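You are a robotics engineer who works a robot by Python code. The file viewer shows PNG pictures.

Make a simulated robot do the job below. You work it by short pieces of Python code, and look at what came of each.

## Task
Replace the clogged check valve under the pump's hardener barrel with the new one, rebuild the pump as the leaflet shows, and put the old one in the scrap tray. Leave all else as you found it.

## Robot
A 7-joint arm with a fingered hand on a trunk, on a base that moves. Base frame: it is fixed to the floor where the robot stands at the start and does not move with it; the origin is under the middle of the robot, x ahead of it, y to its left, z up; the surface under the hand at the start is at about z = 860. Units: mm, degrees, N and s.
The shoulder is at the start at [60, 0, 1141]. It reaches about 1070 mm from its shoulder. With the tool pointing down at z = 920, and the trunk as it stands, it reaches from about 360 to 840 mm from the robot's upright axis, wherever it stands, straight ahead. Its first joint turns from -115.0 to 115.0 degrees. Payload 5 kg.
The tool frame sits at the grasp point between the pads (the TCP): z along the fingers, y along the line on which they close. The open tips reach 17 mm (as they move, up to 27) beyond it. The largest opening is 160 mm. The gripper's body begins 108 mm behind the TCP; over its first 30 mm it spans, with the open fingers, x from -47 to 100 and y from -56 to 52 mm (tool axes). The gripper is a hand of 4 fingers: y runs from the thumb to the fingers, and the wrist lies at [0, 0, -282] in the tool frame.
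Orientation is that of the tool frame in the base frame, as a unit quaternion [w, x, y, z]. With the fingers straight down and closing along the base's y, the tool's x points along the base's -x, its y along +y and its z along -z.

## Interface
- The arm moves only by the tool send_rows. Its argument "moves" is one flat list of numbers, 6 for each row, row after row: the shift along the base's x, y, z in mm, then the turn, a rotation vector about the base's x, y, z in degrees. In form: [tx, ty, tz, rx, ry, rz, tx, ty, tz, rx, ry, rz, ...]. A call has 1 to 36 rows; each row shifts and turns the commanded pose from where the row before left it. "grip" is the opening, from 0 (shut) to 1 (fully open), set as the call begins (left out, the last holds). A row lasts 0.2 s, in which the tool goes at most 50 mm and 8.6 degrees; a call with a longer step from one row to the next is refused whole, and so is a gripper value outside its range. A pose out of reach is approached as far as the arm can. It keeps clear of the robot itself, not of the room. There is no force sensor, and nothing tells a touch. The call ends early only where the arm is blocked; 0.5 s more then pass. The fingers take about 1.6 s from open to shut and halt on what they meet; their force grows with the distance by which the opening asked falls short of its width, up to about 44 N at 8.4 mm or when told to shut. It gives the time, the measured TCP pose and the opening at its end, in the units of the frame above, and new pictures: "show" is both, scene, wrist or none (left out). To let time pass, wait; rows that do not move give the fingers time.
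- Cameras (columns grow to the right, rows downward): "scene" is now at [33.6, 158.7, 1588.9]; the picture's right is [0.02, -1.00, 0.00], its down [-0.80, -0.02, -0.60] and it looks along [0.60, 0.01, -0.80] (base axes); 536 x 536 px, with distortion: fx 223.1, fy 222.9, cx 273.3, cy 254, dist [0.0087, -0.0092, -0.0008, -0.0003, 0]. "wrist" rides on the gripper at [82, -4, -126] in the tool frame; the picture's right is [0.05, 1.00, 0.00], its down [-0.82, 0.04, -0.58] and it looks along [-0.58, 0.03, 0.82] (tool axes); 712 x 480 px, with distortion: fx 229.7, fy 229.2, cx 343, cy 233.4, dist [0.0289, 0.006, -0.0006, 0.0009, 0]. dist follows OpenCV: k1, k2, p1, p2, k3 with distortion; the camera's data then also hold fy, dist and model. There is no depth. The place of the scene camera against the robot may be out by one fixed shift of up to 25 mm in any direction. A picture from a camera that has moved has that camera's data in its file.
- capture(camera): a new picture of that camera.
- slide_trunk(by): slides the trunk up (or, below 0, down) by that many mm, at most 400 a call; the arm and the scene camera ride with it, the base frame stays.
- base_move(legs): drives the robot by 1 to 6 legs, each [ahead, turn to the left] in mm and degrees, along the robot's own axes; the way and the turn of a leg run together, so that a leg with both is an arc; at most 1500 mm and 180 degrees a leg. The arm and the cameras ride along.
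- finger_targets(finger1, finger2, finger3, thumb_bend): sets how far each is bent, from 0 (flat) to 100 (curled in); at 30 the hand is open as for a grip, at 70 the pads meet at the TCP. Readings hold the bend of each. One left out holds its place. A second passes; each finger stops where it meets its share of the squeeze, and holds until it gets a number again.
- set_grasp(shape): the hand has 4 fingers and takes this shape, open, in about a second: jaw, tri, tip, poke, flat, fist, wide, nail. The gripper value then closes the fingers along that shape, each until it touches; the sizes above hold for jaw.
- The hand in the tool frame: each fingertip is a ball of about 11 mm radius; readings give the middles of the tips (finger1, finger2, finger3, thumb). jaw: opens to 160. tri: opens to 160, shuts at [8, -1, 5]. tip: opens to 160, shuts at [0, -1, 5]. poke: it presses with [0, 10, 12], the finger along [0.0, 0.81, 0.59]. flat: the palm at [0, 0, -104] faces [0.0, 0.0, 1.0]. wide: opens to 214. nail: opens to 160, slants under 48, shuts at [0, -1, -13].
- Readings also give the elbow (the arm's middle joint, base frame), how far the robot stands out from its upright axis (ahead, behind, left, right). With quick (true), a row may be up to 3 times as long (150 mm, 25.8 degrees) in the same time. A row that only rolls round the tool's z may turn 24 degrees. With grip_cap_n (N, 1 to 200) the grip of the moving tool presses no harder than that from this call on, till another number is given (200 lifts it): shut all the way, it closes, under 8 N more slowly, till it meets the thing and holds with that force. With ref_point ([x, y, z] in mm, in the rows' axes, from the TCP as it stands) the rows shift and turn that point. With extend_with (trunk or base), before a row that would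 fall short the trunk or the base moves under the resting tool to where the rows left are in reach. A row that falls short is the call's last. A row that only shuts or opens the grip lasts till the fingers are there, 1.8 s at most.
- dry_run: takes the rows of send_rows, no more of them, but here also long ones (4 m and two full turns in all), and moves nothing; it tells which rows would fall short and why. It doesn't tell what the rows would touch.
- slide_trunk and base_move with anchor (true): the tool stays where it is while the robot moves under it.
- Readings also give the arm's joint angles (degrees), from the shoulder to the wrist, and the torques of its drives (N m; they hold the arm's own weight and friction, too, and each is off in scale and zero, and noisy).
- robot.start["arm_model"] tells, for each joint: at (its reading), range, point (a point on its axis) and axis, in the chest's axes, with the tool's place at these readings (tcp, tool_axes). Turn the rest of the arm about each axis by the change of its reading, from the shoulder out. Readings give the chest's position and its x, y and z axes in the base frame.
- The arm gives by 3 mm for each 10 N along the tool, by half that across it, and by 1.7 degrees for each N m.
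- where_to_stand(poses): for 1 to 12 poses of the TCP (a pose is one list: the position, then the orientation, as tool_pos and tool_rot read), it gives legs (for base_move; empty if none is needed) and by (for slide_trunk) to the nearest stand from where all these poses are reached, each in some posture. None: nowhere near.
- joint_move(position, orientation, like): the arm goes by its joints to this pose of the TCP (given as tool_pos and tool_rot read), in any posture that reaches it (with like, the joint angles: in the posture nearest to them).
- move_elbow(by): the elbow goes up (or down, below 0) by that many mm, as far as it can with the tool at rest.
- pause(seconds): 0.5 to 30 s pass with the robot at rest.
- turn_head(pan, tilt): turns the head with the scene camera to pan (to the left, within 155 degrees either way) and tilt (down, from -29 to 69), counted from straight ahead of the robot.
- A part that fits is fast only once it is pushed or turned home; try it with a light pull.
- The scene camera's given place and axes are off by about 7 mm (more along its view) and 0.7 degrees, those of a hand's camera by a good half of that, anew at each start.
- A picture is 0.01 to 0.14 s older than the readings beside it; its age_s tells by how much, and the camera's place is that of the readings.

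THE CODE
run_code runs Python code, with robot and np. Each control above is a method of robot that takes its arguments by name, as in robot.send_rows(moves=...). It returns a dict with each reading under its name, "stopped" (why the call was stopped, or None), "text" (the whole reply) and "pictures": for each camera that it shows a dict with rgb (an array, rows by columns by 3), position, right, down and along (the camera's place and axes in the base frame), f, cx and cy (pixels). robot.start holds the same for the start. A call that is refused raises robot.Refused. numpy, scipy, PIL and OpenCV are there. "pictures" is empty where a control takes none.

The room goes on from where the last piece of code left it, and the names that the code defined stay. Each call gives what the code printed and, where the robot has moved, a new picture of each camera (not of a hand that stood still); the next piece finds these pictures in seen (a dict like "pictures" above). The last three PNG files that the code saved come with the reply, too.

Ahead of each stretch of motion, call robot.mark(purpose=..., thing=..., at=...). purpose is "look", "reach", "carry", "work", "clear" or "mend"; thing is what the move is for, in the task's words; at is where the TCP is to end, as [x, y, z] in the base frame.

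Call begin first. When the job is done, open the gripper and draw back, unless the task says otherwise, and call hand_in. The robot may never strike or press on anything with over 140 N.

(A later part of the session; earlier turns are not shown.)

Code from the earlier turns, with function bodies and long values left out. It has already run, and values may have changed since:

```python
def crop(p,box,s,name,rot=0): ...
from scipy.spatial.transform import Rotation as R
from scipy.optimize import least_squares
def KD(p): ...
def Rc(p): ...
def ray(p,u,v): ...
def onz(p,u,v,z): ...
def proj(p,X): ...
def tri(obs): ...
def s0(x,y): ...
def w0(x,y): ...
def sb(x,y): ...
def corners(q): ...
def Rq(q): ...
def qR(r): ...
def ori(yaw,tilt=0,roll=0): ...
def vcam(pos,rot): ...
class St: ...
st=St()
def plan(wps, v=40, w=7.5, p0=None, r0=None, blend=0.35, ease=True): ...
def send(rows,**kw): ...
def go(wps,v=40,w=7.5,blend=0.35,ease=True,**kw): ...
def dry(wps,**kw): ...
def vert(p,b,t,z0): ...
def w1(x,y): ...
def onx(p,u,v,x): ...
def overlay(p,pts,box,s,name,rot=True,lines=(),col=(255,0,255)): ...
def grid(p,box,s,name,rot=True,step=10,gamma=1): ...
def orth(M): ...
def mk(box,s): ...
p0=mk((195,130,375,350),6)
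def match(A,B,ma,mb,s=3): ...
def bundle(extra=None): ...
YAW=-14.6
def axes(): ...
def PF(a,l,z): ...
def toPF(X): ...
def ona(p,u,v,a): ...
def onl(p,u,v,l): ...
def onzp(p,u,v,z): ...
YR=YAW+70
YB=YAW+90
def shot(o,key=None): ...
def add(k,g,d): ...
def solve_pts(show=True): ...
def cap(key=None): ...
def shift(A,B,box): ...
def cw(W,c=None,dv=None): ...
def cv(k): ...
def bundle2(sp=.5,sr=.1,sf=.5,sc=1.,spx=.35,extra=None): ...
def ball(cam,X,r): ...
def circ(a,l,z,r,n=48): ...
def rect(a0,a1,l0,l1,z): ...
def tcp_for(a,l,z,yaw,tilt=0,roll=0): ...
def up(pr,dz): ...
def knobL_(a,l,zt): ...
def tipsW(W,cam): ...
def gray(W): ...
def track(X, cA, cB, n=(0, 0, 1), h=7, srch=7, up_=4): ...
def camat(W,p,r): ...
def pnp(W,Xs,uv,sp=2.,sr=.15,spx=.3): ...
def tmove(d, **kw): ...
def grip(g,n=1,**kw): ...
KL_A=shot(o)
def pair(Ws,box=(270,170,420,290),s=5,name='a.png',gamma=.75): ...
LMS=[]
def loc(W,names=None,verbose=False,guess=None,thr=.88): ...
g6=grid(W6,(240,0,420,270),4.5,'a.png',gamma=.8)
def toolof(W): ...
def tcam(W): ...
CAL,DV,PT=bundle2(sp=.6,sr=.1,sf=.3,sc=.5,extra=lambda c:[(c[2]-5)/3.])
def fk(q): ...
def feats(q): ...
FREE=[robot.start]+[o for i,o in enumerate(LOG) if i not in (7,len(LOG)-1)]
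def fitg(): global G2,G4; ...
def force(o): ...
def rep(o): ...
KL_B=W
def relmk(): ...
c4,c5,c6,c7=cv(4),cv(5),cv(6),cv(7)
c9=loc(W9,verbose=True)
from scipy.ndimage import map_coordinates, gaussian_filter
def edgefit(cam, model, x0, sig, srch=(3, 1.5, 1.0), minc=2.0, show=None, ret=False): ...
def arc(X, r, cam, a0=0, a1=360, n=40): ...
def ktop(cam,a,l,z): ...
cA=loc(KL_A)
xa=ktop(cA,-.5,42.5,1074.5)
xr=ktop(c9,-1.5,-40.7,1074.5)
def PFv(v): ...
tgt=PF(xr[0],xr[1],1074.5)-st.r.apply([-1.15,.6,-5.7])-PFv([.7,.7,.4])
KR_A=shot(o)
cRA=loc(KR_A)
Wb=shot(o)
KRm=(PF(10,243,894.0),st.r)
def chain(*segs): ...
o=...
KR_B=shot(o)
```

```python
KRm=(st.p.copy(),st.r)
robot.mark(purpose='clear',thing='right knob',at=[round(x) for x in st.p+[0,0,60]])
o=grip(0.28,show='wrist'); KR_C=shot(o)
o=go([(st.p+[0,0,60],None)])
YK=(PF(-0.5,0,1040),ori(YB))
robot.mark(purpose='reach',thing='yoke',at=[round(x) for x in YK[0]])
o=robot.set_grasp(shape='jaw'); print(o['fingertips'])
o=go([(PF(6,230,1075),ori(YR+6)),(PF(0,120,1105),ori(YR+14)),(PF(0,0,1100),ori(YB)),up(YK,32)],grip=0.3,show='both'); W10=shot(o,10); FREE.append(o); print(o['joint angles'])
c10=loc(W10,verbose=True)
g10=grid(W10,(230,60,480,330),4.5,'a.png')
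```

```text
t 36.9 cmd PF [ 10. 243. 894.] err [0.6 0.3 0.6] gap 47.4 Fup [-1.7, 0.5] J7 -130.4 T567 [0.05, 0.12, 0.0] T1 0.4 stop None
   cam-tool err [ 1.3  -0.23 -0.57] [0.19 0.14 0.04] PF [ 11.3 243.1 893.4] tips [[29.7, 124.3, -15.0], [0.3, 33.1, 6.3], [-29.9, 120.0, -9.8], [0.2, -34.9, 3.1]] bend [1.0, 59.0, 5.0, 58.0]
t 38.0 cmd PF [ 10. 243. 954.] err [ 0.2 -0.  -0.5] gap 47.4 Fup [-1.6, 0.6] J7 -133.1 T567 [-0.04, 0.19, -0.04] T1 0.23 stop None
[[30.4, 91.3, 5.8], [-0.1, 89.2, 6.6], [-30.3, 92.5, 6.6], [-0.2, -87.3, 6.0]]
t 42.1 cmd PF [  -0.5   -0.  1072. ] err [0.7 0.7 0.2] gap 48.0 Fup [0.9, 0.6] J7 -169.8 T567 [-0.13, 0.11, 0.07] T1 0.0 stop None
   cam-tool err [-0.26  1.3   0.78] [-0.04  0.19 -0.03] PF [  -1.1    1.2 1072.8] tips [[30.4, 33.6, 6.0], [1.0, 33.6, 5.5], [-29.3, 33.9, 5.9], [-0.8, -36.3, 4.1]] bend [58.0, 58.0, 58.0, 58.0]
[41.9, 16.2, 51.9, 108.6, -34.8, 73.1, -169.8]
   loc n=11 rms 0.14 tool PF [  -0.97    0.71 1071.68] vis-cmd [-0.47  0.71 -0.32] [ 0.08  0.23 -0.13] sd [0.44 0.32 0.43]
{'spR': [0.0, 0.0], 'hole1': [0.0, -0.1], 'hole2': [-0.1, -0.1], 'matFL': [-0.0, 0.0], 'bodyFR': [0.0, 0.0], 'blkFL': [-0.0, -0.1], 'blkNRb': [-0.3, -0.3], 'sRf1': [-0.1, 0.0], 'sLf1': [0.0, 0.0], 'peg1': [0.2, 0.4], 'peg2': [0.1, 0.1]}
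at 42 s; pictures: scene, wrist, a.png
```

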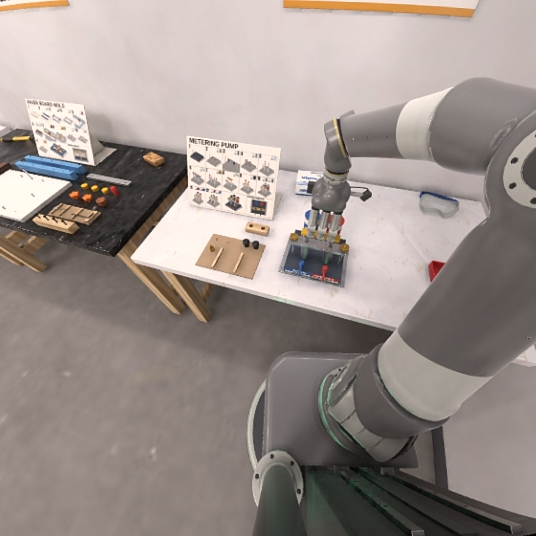

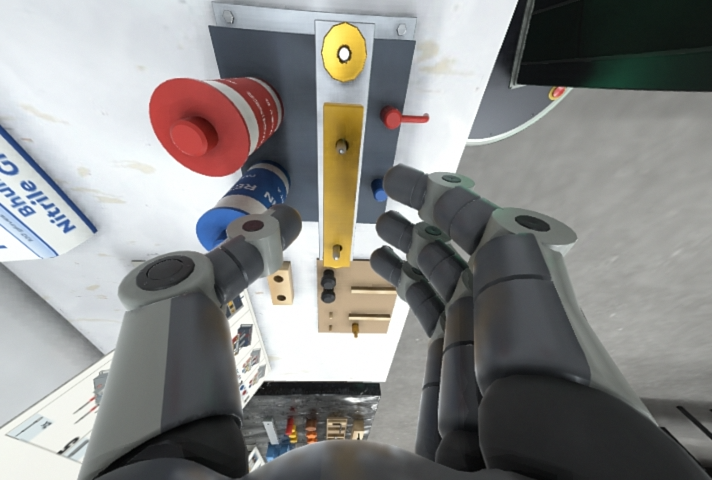

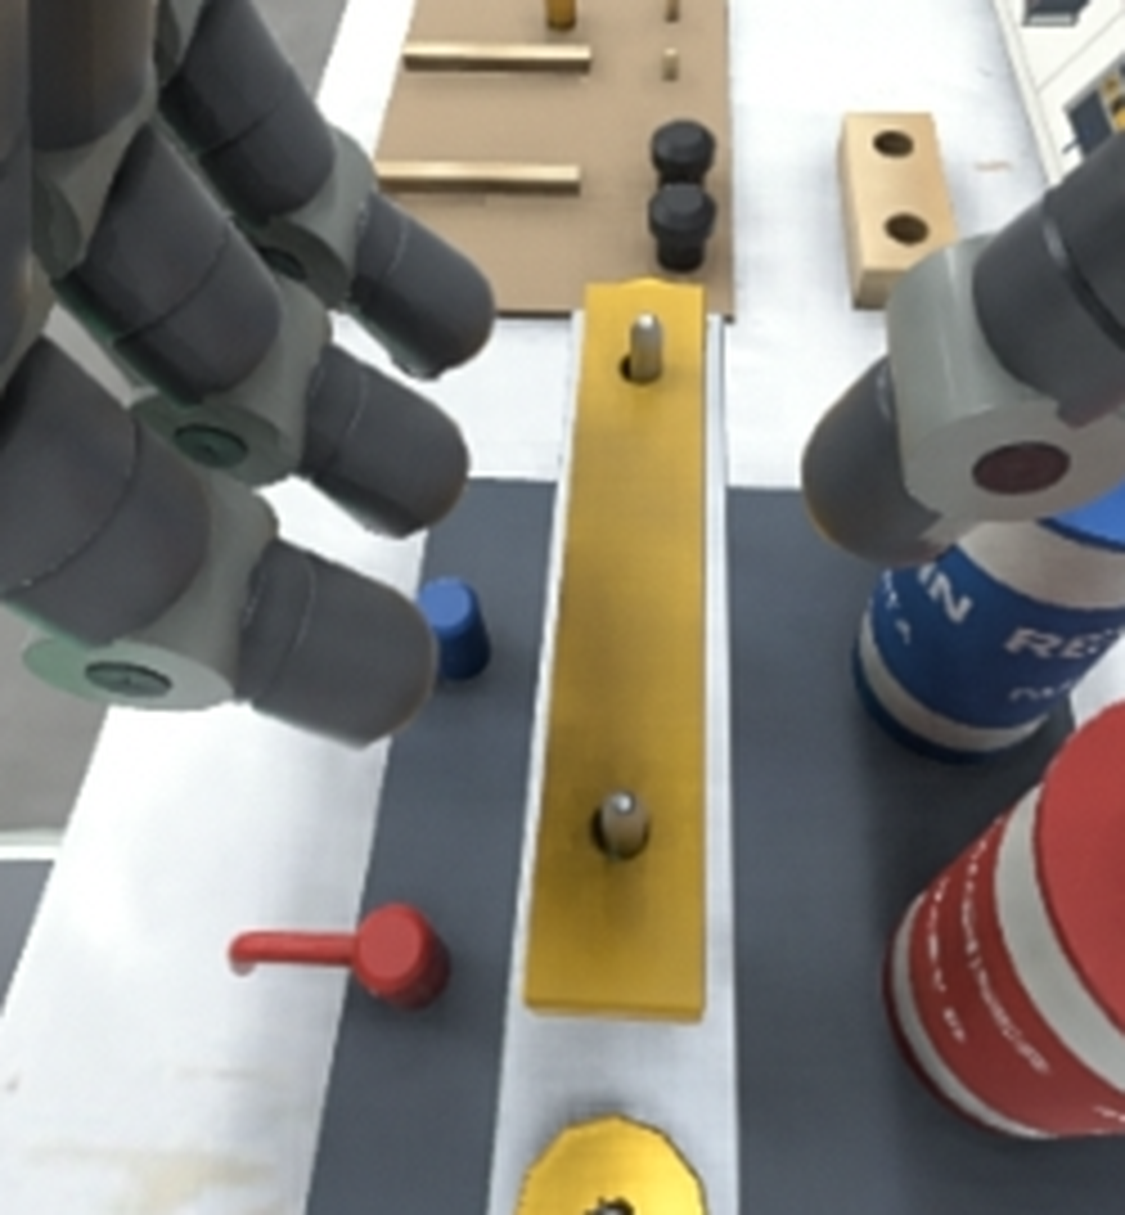

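```python
def bar(a,l,z,yaw,hw,hl,sides='fbrl',n=24,rng=(-1,1),tilt=(0,0)):
    r=R.from_euler('z',YAW+yaw,degrees=True)*R.from_euler('xy',tilt,degrees=True); C=PF(a,l,z); out=[]
    P_=lambda u,v:C+r.apply([u,v,0])
    if 'f' in sides: out.append(np.linspace(P_(-hw,hl*rng[0]*.97),P_(-hw,hl*rng[1]*.97),n))
    if 'b' in sides: out.append(np.linspace(P_(hw,hl*rng[0]*.97),P_(hw,hl*rng[1]*.97),n))
    if 'r' in sides: out.append(np.linspace(P_(-hw*.85,-hl),P_(hw*.85,-hl),10))
    if 'l' in sides: out.append(np.linspace(P_(-hw*.85,hl),P_(hw*.85,hl),10))
    return out
for z in (1039,1041):
    print(z,[onzp(c10,*g10(*q),z).round(1) for q in [(587,284),(704,287),(526,998),(704,1005)]],'holes',onzp(c10,*g10(641,369),z),onzp(c10,*g10(620,829),z))
xy=edgefit(c10,lambda x:bar(x[0],x[1],1040.5,x[2],x[3],x[4]),[-.5,0,0,12,64],[2,2,2,1,2],srch=(2,1.2,.8))
print('pin tips',tri([(c10,*g10(648,320)),(c6,*g6(358,364))]),toPF(tri([(c10,*g10(648,320)),(c6,*g6(358,364))])[0]))
for z in (1052,1055,1058): print(z,onzp(c10,*g10(648,320),z),onzp(c10,*g10(624,802),z))
overlay(c10,[],(290,10,400,280),5,'a.png',lines=bar(xy[0],xy[1],1040.5,*xy[2:])+[rect(-20,20,-105,105,988.5),circ(0,-87.5,1003,14.5)])
tc=tcam(W10); 
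for W,pp in ((KL_A,[('f2 DIP',414,229,10),('f2 PIP',470,279,12),('th IP',272,227,12),('th MP',188,266,14)]),(W10,[('f1 DIP',452,180,40),('f1 PIP',531,223,42),('th IP',253,226,12),('th MP',167,272,14)])):
    print(W['tips'][[1,3]].tolist(),[(n,onx(tc,u_,v_,x).round(1).tolist()) for n,u_,v_,x in pp])
```

```text
1039 [array([ -13.1,   66.3, 1039. ]), array([  10.8,   66.5, 1039. ]), array([ -12.4,  -62.2, 1039. ]), array([  10.9,  -61.8, 1039. ])] holes [  -1.25   44.58 1039.  ] [  -1.13  -40.42 1039.  ]
1041 [array([ -12.9,   64.5, 1041. ]), array([  10.7,   64.6, 1041. ]), array([ -12.3,  -62.4, 1041. ]), array([  10.8,  -62.1, 1041. ])] holes [  -1.21   42.98 1041.  ] [  -1.09  -40.93 1041.  ]
   edgefit [-0.92  0.83 -0.02 12.04 64.99] n 62 / 68 mad 0.10
pin tips (array([ 543.13,   66.18, 1054.42]), [[-0.1, 0.0], [0.1, -0.1]]) [  -0.05   43.56 1054.42]
1052 [  -0.16   45.66 1052.  ] [  -0.54  -40.24 1052.  ]
1055 [  -0.12   43.01 1055.  ] [  -0.49  -41.07 1055.  ]
1058 [  -0.08   40.36 1058.  ] [  -0.45  -41.91 1058.  ]
[[0.4, 21.6, 6.0], [-0.6, -22.6, 2.6]] [('f2 DIP', [10.0, 42.3, -15.3]), ('f2 PIP', [12.0, 54.9, -54.7]), ('th IP', [12.0, -35.0, -22.1]), ('th MP', [14.0, -59.3, -54.8])]
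[[1.0, 33.6, 5.5], [-0.8, -36.3, 4.1]] [('f1 DIP', [40.0, 53.3, -16.5]), ('f1 PIP', [42.0, 62.4, -57.6]), ('th IP', [12.0, -44.8, -21.9]), ('th MP', [14.0, -64.9, -58.3])]
at 42 s; pictures: a.png
```

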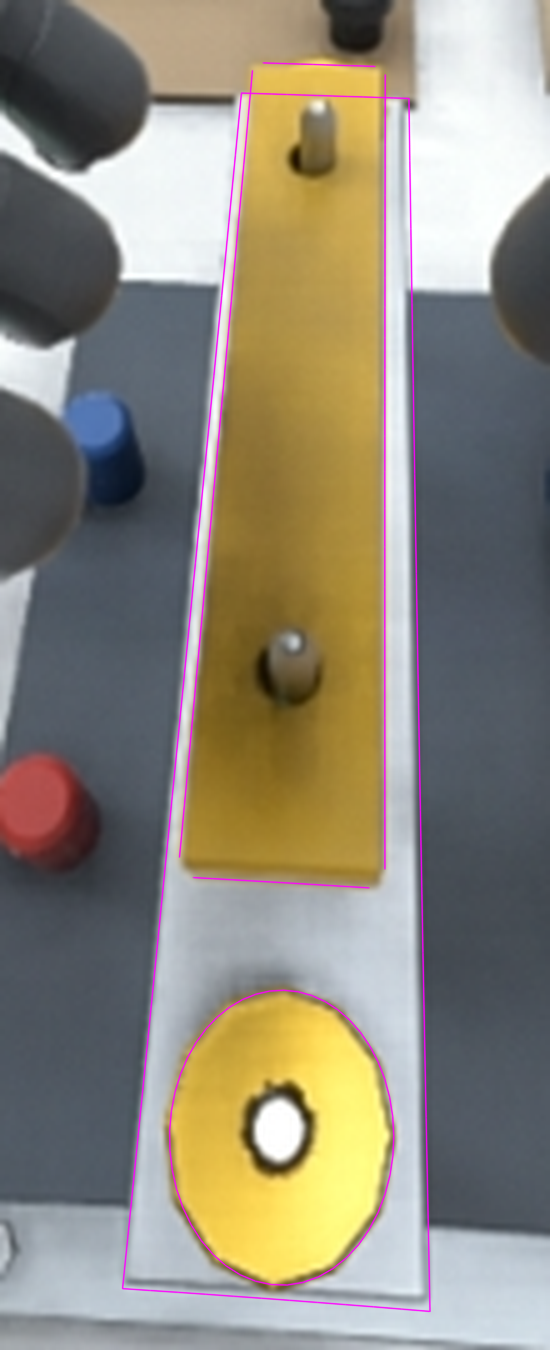

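```python
go([(PF(-0.4,0.6,1040.1),None)],v=16,grip=0.25)
o=grip(0,grip_cap_n=25,show='wrist'); YK_A=shot(o); YK=(st.p.copy(),st.r); cYA=loc(YK_A)
robot.mark(purpose='carry',thing='yoke',at=[round(x) for x in PF(-47,330,888)])
o=go([(st.p+[0,0,8],None)],v=4,ease=False,show='wrist'); Wb=shot(o)
pair([YK_A,Wb],box=(270,60,430,330),s=4)
```

```text
t 43.2 cmd PF [  -0.4    0.6 1040.1] err [ 0.4 -0.4  1.2] gap 38.2 Fup [-3.3, 1.4] J7 -165.9 T567 [0.08, 0.0, 0.0] T1 0.5 stop None
t 44.9 cmd PF [  -0.4    0.6 1040.1] err [ 0.4 -0.4  1.2] gap 18.4 Fup [-0.9, 0.5] J7 -165.9 T567 [-0.14, -0.02, 0.1] T1 -0.03 stop None
   cam-tool err [ 0.32 -0.11  1.04] [-0.09  0.1  -0.2 ] PF [  -0.1    0.6 1041.1] tips [[30.7, 21.4, 6.8], [0.8, 21.4, 6.1], [-30.4, 20.7, 5.4], [-0.2, -21.5, 3.9]] bend [65.0, 65.0, 65.0, 66.0]
   loc n=10 rms 0.19 tool PF [  -0.68    0.18 1040.69] vis-cmd [-0.28 -0.42  0.59] [-0.01  0.16 -0.21] sd [0.39 0.25 0.38]
t 45.6 cmd PF [  -0.4    0.6 1048.1] err [ 0.2  0.3 -0.2] gap 18.2 Fup [-0.8, -0.1] J7 -166.8 T567 [-0.18, 0.16, -0.04] T1 0.45 stop None
   cam-tool err [1.51 0.69 0.31] [-0.04  0.1  -0.2 ] PF [   0.9    1.7 1048.4] tips [[30.7, 21.4, 6.8], [0.8, 21.4, 6.1], [-30.4, 20.7, 5.4], [-0.2, -21.5, 3.9]] bend [65.0, 65.0, 65.0, 66.0]
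at 46 s; pictures: scene, wrist, a.png
```

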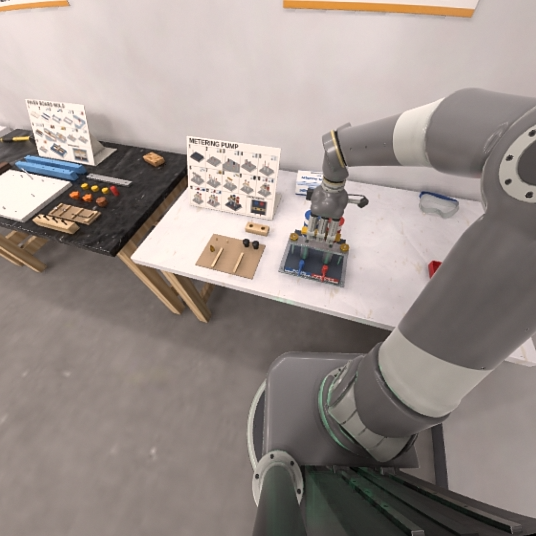

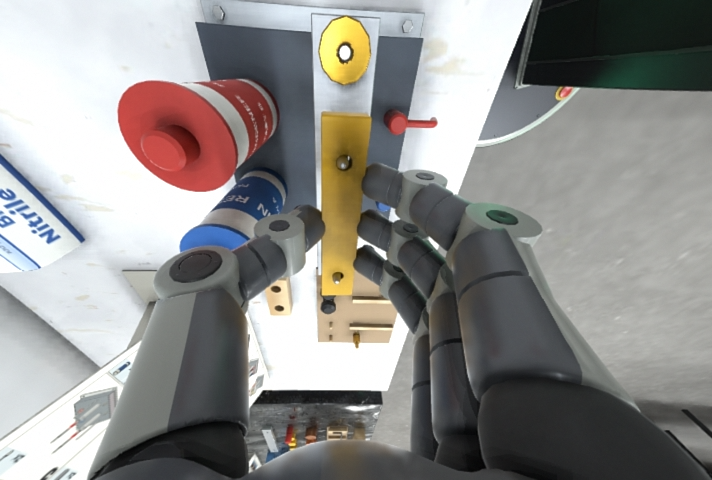

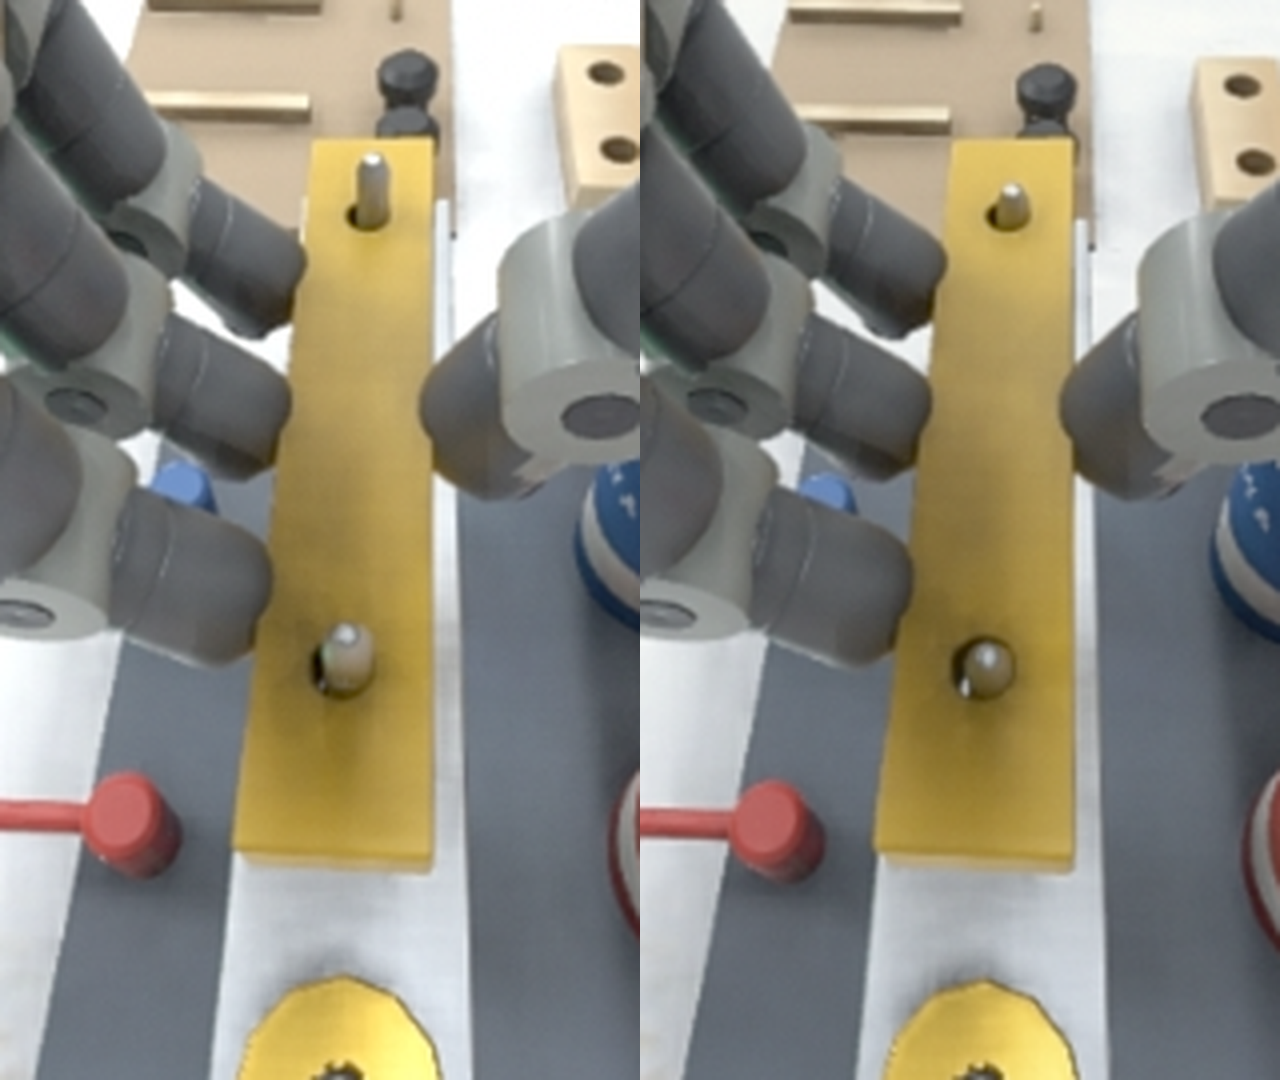

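```python
YKm=(PF(-47,330,887.2),st.r)
o=send(chain(([(PF(0.6,0.6,1070),None)],dict(v=11,ease=False)),([(PF(0.6,0.6,1095),None),(PF(-20,190,1090),None),(PF(-47,330,990),None),up(YKm,7)],{})),show='wrist'); W11=shot(o,11); print(o['joint angles'])
LMS.append(['matFR',PT['matFR'],[c7,c4],7]); LMS.append(['sRn2',PT['sRn2'],[c7],7])
c11=loc(W11,verbose=True,thr=.8)
g11=grid(W11,(220,80,560,360),4,'a.png')
```

```text
t 49.3 cmd PF [-47.  330.  894.2] err [ 1.5 -0.1  0. ] gap 18.5 Fup [-3.4, 2.6] J7 -123.9 T567 [0.14, 0.0, 0.08] T1 0.49 stop None
   cam-tool err [-0.1   1.01  0.09] [-0.03  0.23 -0.22] PF [-47.3 331.  894.3] tips [[29.8, 19.9, 5.5], [-0.1, 19.6, 6.0], [-29.9, 19.9, 6.0], [-0.2, -21.5, 3.9]] bend [65.0, 65.0, 65.0, 66.0]
[-7.1, 51.5, 42.7, 86.0, -57.5, 68.2, -123.9]
   loc n=4 rms 0.70 tool PF [-45.88 330.87 893.  ] vis-cmd [ 1.12  0.87 -1.2 ] [0.2  0.41 0.03] sd [0.46 0.22 0.39]
{'matFL': [-0.3, -0.2], 'blkFL': [0.2, 0.1], 'peg1': [-1.7, 0.8], 'sRn2': [0.1, -0.2]}
at 49 s; pictures: scene, wrist, a.png
```

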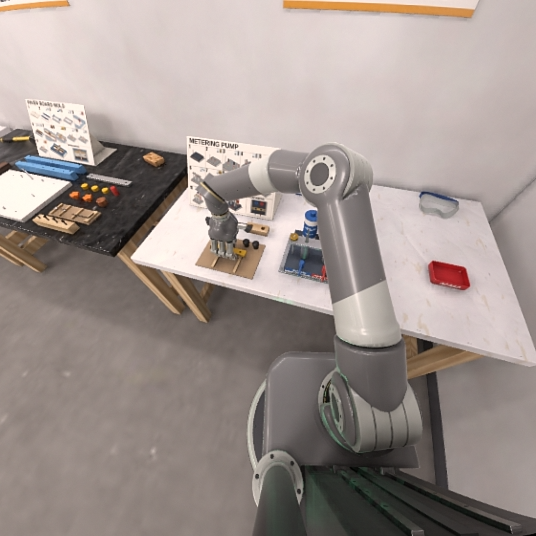

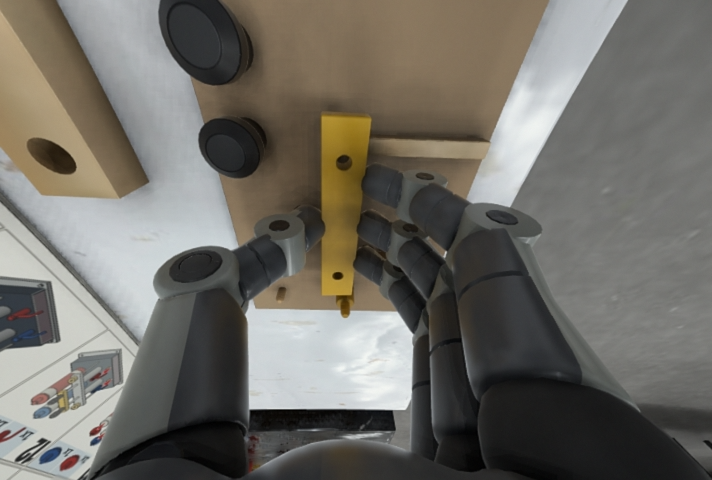

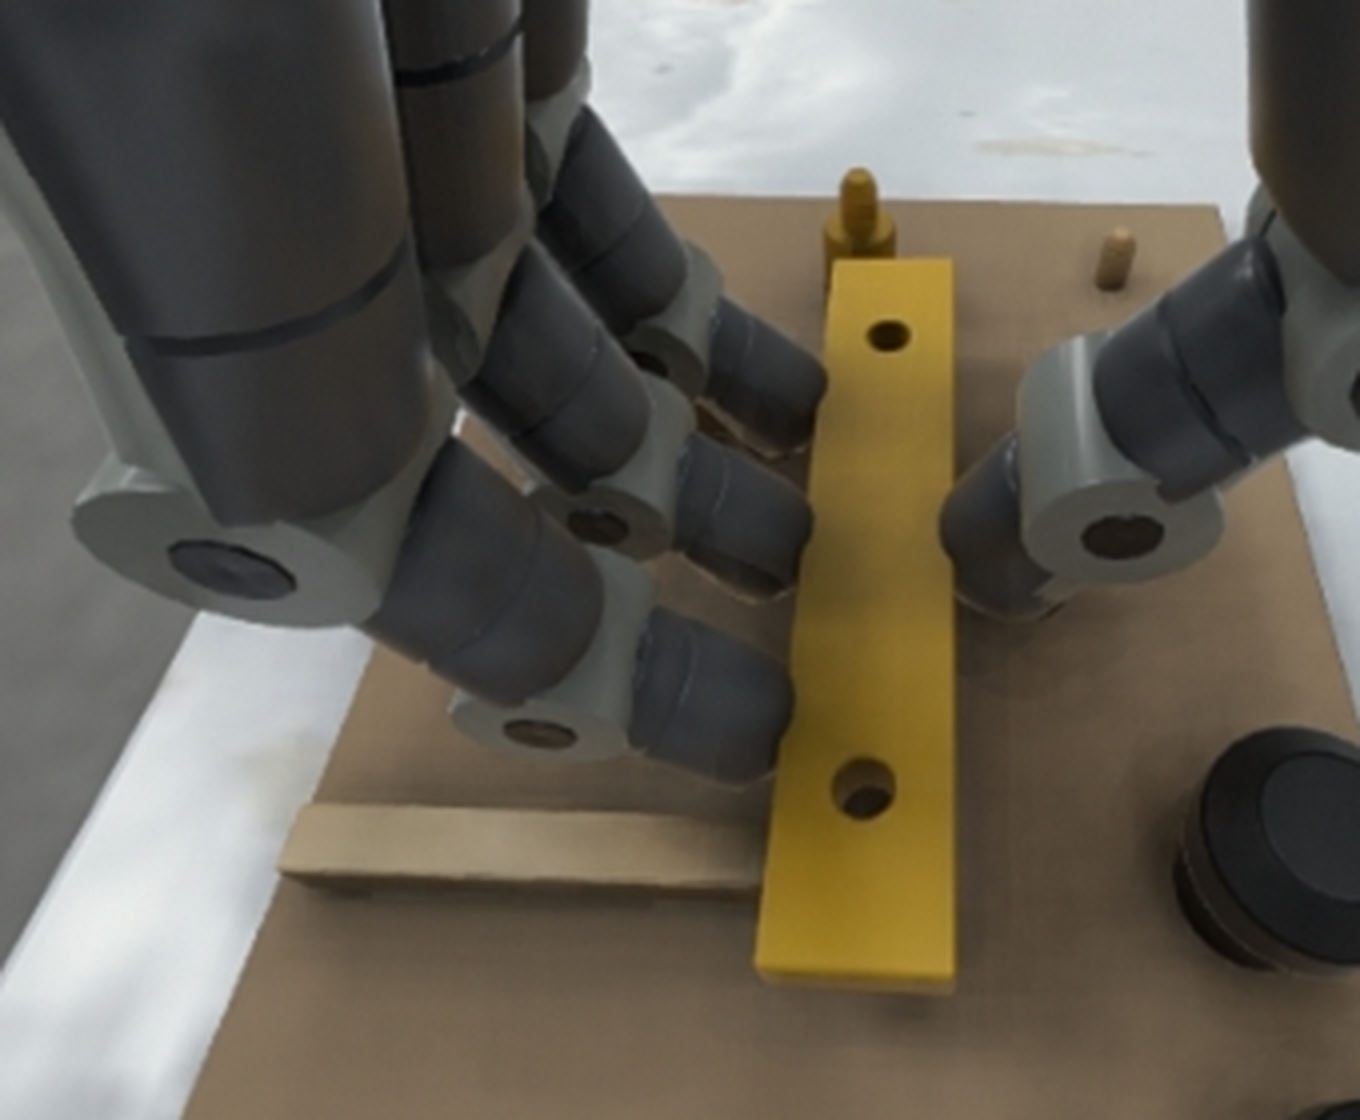

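```python
FREE.append(o); F0=force(o)
o=go([YKm],v=3.5,ease=False,show='wrist'); YK_B=shot(o); print(np.array(force(o))-F0)
```

```text
t 49.9 cmd PF [-47.  330.  887.2] err [2.4 0.1 1.7] gap 18.5 Fup [4.9, 4.8] J7 -123.6 T567 [-0.15, 0.0, 0.07] T1 -0.08 stop None
   cam-tool err [0.85 0.85 2.06] [-0.06  0.21 -0.22] PF [-46.4 331.  889.3] tips [[29.8, 19.9, 5.5], [-0.1, 19.6, 6.0], [-29.9, 19.9, 6.0], [-0.2, -21.5, 3.9]] bend [65.0, 65.0, 65.0, 66.0]
[8.3 2.2]
at 50 s; pictures: scene, wrist
```

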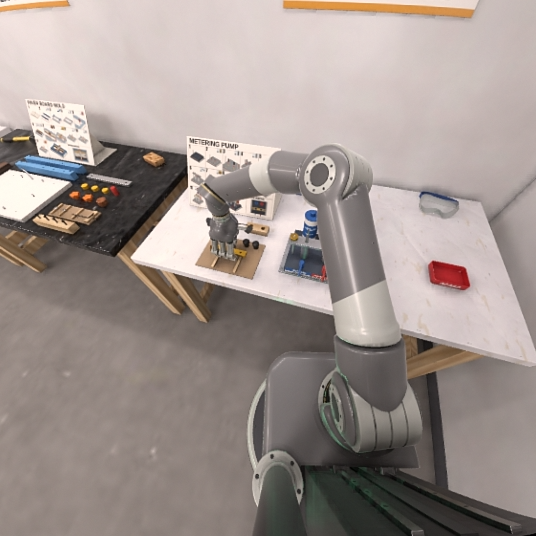

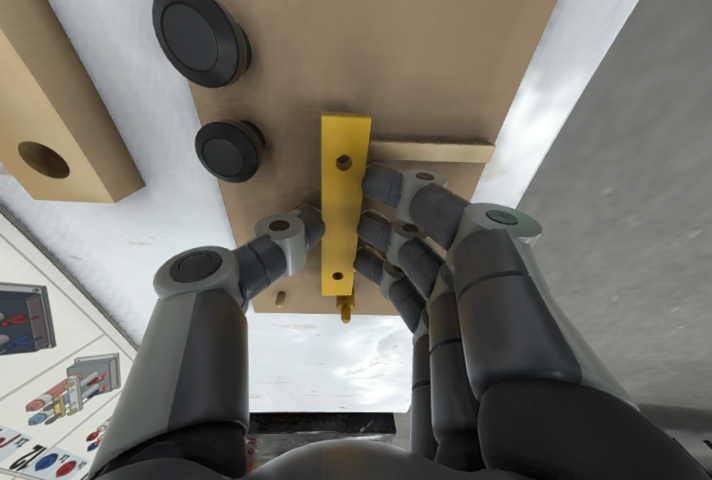

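```python
YKm=(st.p.copy(),st.r)
robot.mark(purpose='clear',thing='yoke',at=[round(x) for x in st.p+[0,0,70]])
o=grip(0.24,show='wrist'); YK_C=shot(o); print(force(o))
pair([YK_B,YK_C],box=(270,90,430,330),s=4,name='b.png')
o=go([(st.p+[0,0,70],None)])
GC=np.array([0,0.4,4.3])
NL=tcp_for(0,88.5,1000.3,YR)
robot.mark(purpose='reach',thing='left nut',at=[round(x) for x in NL[0]])
robot.set_grasp(shape='tip')
o=go([(PF(-25,240,1060),ori(YB-8)),(PF(0,120,1066),ori(YR)),(PF(0,89,1055),None),up(NL,22)],grip=0.28,show='wrist'); W12=shot(o,12); FREE.append(o); print(o['joint angles'])
c12=loc(W12,verbose=True)
def nutL_(a,l,zt): return [circ(a,l,zt,14.5),circ(a,l,zt-10,14.5)]
overlay(c12,[],(260,120,430,280),7,'a.png',lines=nutL_(0,88.5,1003.5)+tipsW(W12,c12))
```

```text
t 51.1 cmd PF [-47.  330.  887.2] err [ 0.7  1.1 -0.3] gap 36.5 Fup [-2.4, 1.0] J7 -123.4 T567 [0.02, -0.01, 0.02] T1 0.27 stop None
   cam-tool err [0.92 0.49 1.24] [ 0.    0.21 -0.19] PF [-46.2 330.7 888.4] tips [[30.6, 29.6, 5.4], [-0.3, 30.2, 6.8], [-29.2, 30.3, 7.3], [0.4, -31.2, 3.8]] bend [60.0, 60.0, 60.0, 61.0]
(np.float64(-2.4), np.float64(1.0))
t 52.2 cmd PF [-47.  330.  957.2] err [ 1.9 -0.7  0.8] gap 36.5 Fup [-0.7, 0.3] J7 -128.7 T567 [-0.15, 0.12, -0.05] T1 0.05 stop None
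t 55.6 cmd PF [   0.4   88.4 1026.6] err [0.1 0.4 2. ] gap 44.2 Fup [-2.2, 0.7] J7 -135.1 T567 [-0.01, 0.17, 0.08] T1 0.07 stop None
   cam-tool err [-0.14 -0.07 -0.03] [0.15 0.02 0.36] PF [   0.3   88.3 1026.6] tips [[30.5, 120.3, -11.0], [-0.1, 28.3, 5.2], [-30.1, 119.7, -10.8], [-0.3, -36.7, 4.8]] bend [4.0, 62.0, 4.0, 58.0]
[25.9, 24.6, 47.1, 105.6, -39.7, 69.1, -135.1]
   loc n=14 rms 0.51 tool PF [   0.68   88.91 1026.3 ] vis-cmd [ 0.3   0.55 -0.3 ] [0.28 0.03 0.26] sd [0.34 0.27 0.7 ]
{'spB': [0.2, -0.0], 'hole1': [0.1, 0.0], 'hole2': [-0.1, -0.0], 'matFL': [0.1, 0.3], 'bodyNL': [-0.2, -0.2], 'blkFR': [-0.2, -0.2], 'blkFL': [0.2, 0.1], 'blkNRb': [-0.2, 0.1], 'peg1': [0.1, -0.3], 'peg2': [0.1, 0.1], 'lblue': [0.2, -0.2], 'lred': [0.0, -0.1], 'matFR': [0.2, 0.1], 'sRn2': [-2.5, 0.7]}
at 56 s; pictures: scene, wrist, b.png, a.png
```

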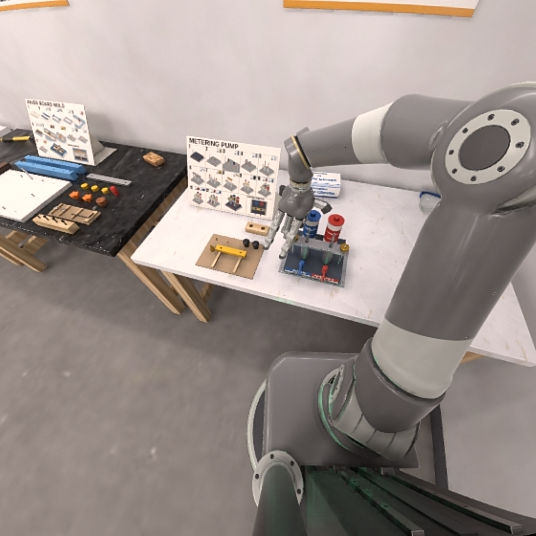

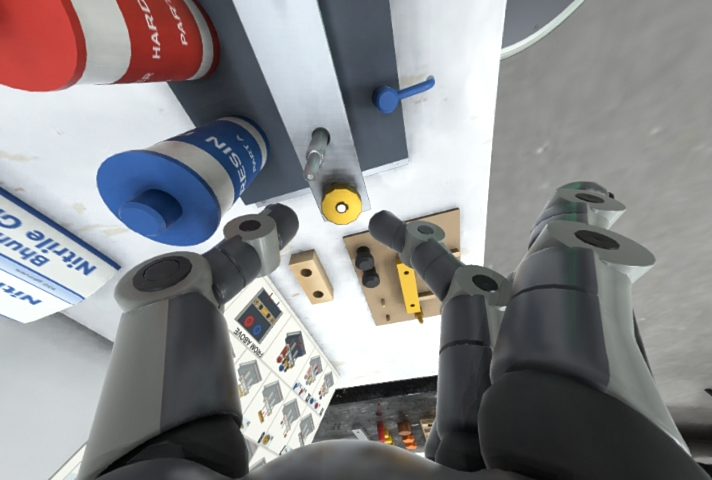

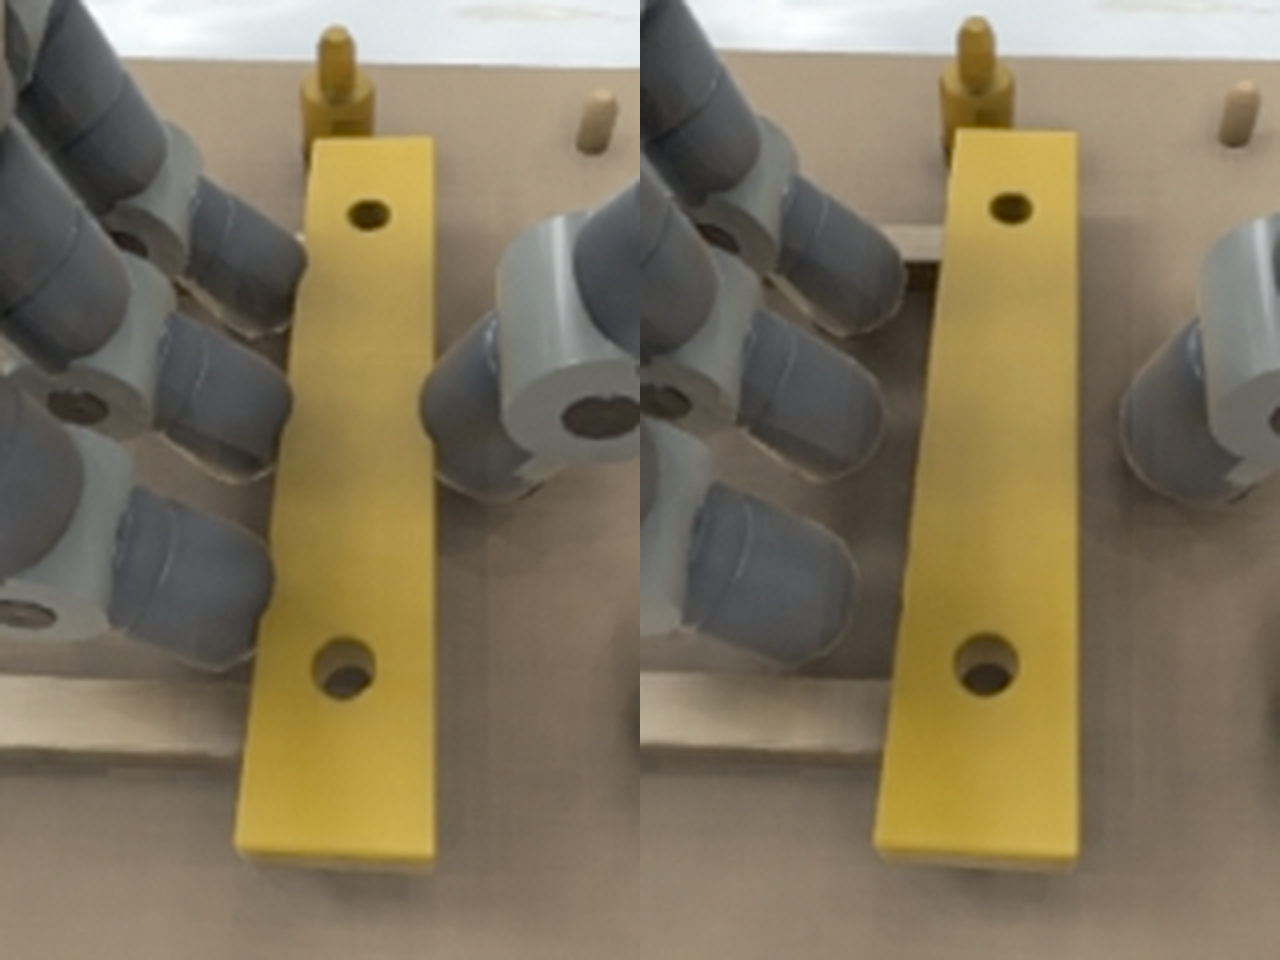

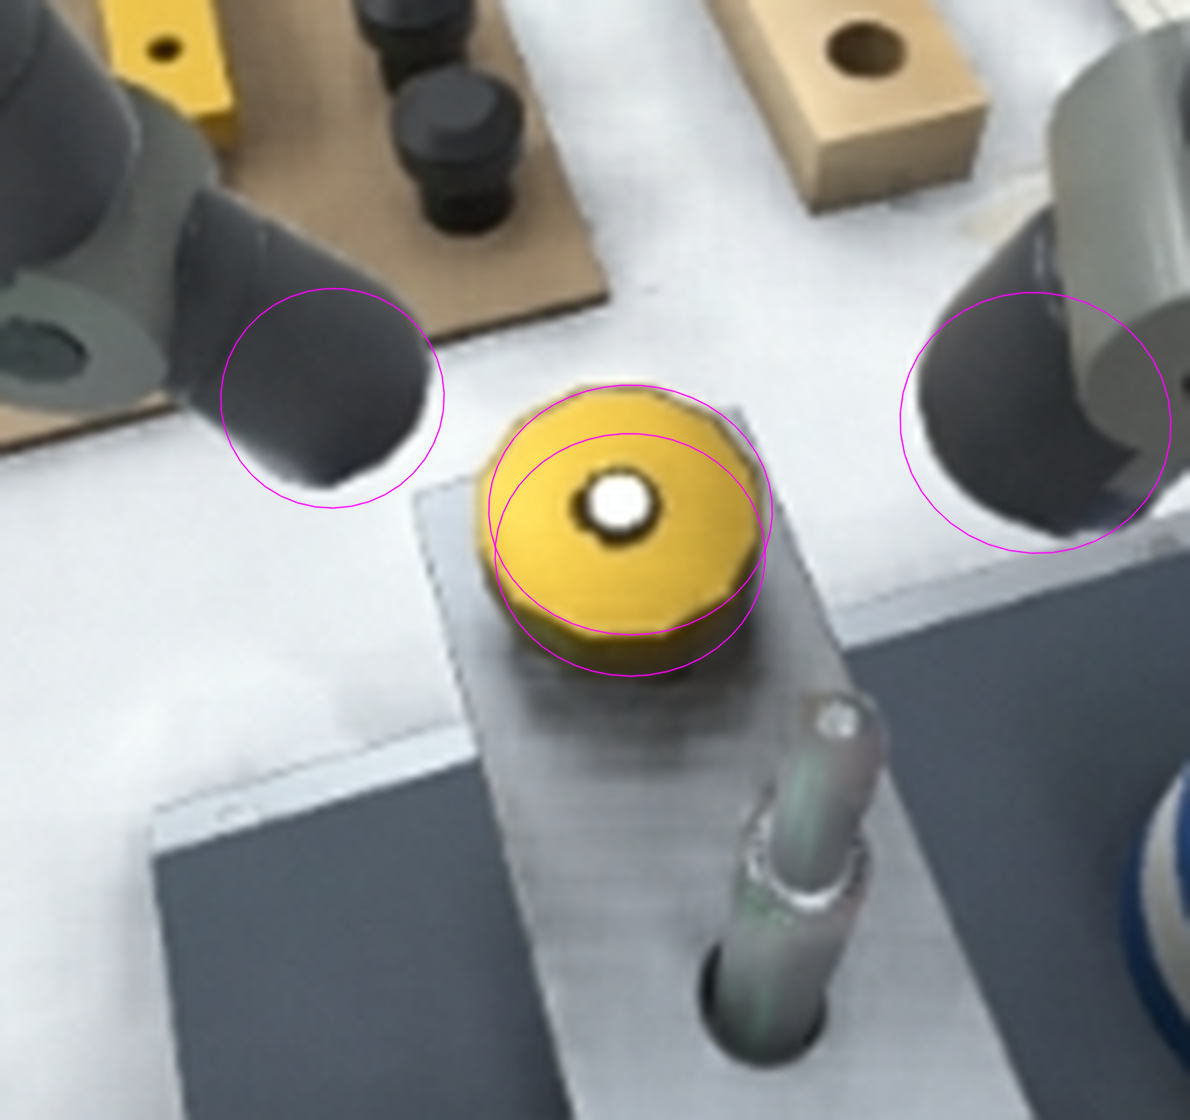

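```python
def ntop(cam,a,l,z,r=14.5,a0=-180,a1=180): return edgefit(cam,lambda x:[arc(PF(x[0],x[1],z),x[2],cam,a0,a1,48)],[a,l,r],[3,3,.5],srch=(2.5,1.2,.8))
def cen(cam,x,z): return proj(cam,PF(x[0],x[1],z))[0]
xn=ntop(c12,-1,88.8,1003.5)
xr10=ntop(c10,0,-87,1003.5); xr9=ntop(c9,0,-87,1003.5); xrA=ntop(cRA,0,-87,1003.5); 
X,er=tri([(c10,*cen(c10,xr10,1003.5)),(c9,*cen(c9,xr9,1003.5)),(cRA,*cen(cRA,xrA,1003.5))]); print('right nut top',toPF(X),er)
X,er=tri([(c12,*cen(c12,xn,1003.5)),(cv(0),*p0(288,492))]); print('left nut top',toPF(X),er)
g12=mk((260,120,430,280),7)
print('plate corners',[onzp(c12,*g12(*q),988.5) for q in [(413,495),(740,408)]],'hole',onzp(c12,*g12(762,1002),988.5))
print('pin L',toPF(tri([(c10,*g10(648,320)),(c6,*g6(358,364)),(c12,*g12(838,717))])[0]))
grid(W12,(315,180,370,235),14,'a.png'); grid(KR_A,(295,100,350,155),14,'b.png')
```

```text
edgefit [-1.14 88.83 14.64] n 43 / 48 mad 0.22
   edgefit [ -0.87 -87.69  14.2 ] n 43 / 48 mad 0.18
   edgefit [ -0.38 -87.56  14.99] n 48 / 48 mad 0.13
   edgefit [ -0.22 -87.66  14.97] n 43 / 48 mad 0.20
right nut top [  -0.62  -87.78 1005.13] [[-0.3, -0.4], [0.1, -0.0], [0.3, 0.1]]
left nut top [  -1.29   88.45 1003.37] [[0.1, -0.6], [0.2, 0.2]]
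plate corners [array([-20.73, 104.58, 988.5 ]), array([ 18.62, 104.8 , 988.5 ])] hole [ -1.28  42.27 988.5 ]
pin L [  -0.16   44.05 1053.63]
at 56 s; pictures: a.png, b.png
```

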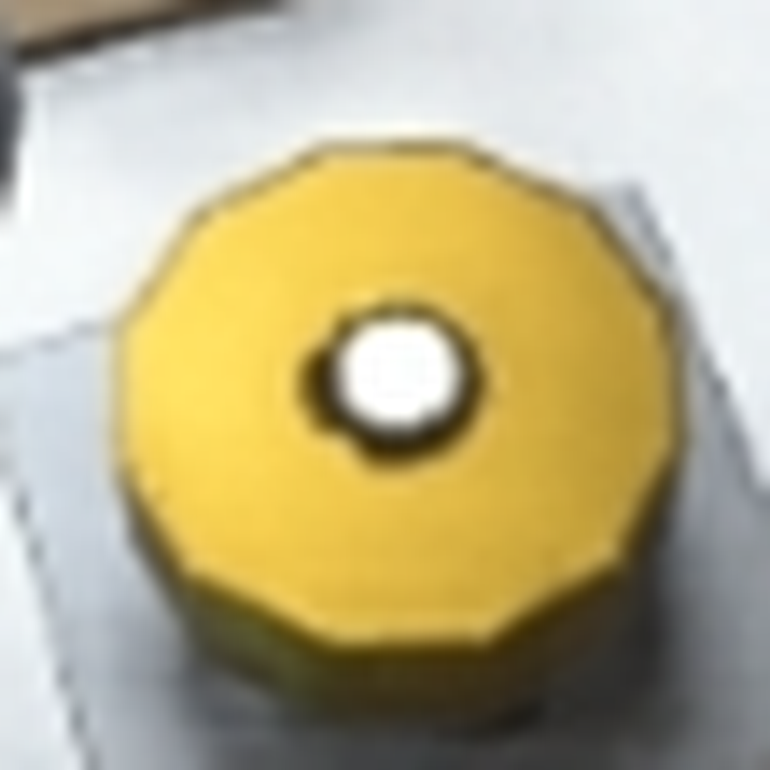

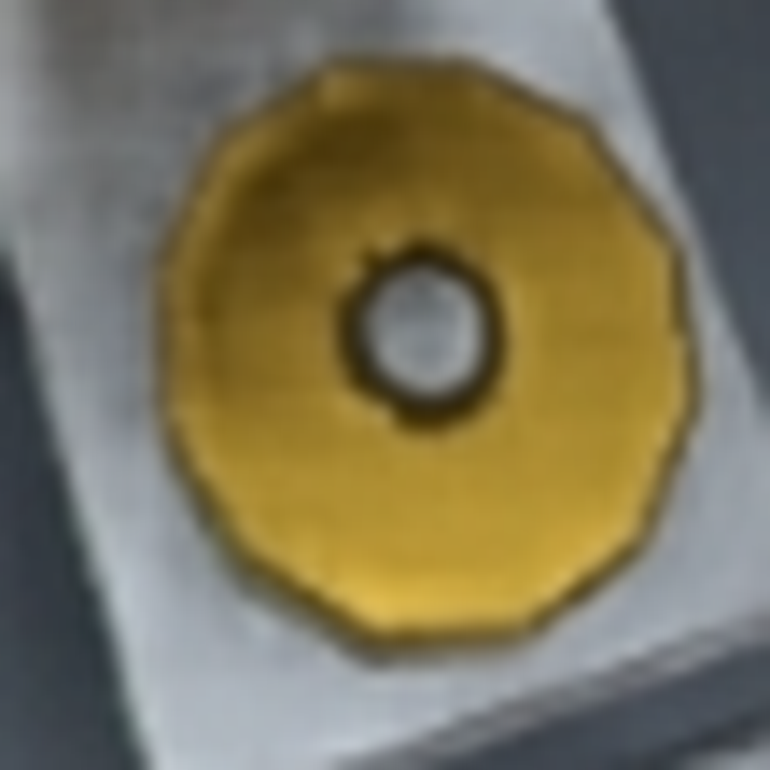

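```python
tgt=tcp_for(-1.2,88.5,1000.2,YR)[0]-PFv([.2,.4,.4])
o=go([(tgt,None)],v=12); F0=np.array(force(o))
robot.mark(purpose='work',thing='left nut',at=[round(x) for x in st.p+[0,0,4]])
o=grip(0.125,grip_cap_n=200,show='wrist'); NL_A=shot(o); NL=(st.p.copy(),st.r); cNA=loc(NL_A)
o=go([(st.p+[0,0,4],None)],v=2,ease=False,show='wrist'); Wb=shot(o); loc(Wb); print(np.array(force(o))-F0)
pair([NL_A,Wb],box=(270,130,420,290),s=5)
```

```text
t 56.5 cmd PF [  -1.    88.  1004.1] err [-0.7  0.5  1.6] gap 45.0 Fup [-2.7, 0.8] J7 -132.6 T567 [0.08, 0.03, 0.0] T1 0.77 stop None
t 57.6 cmd PF [  -1.    88.  1004.1] err [-2.   1.6  6.3] gap 23.6 Fup [12.1, 6.5] J7 -132.7 T567 [-0.74, -0.67, -0.1] T1 1.19 stop None
   cam-tool err [-2.33  1.45  6.9 ] [ 0.2  -0.21  0.33] PF [  -3.6   88.8 1011. ] tips [[30.0, 112.1, -4.6], [-0.3, 14.0, 2.3], [-29.9, 106.0, 0.0], [0.1, -14.5, -1.6]] bend [13.0, 70.0, 16.0, 65.0]
   loc n=8 rms 0.11 tool PF [  -0.81   88.27 1007.52] vis-cmd [0.21 0.31 3.42] [ 0.25 -0.2   0.3 ] sd [0.4  0.39 0.71]
t 58.5 cmd PF [  -1.    88.  1008.1] err [-1.8  1.7  2.7] gap 20.2 Fup [4.6, 1.2] J7 -133.2 T567 [-1.15, -0.9, 0.03] T1 1.22 stop None
   cam-tool err [-1.31  1.31  2.85] [0.32 0.06 0.31] PF [  -2.6   88.9 1010.9] tips [[29.6, 94.4, 4.2], [0.3, 13.8, 2.5], [-30.3, 107.0, -0.9], [0.8, -15.4, 0.0]] bend [27.0, 70.0, 15.0, 66.0]
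   loc n=8 rms 0.14 tool PF [  -2.87   88.86 1011.14] vis-cmd [-1.85  0.9   3.04] [0.41 0.07 0.35] sd [0.41 0.4  0.82]
[7.3 0.4]
at 59 s; pictures: scene, wrist, a.png
```

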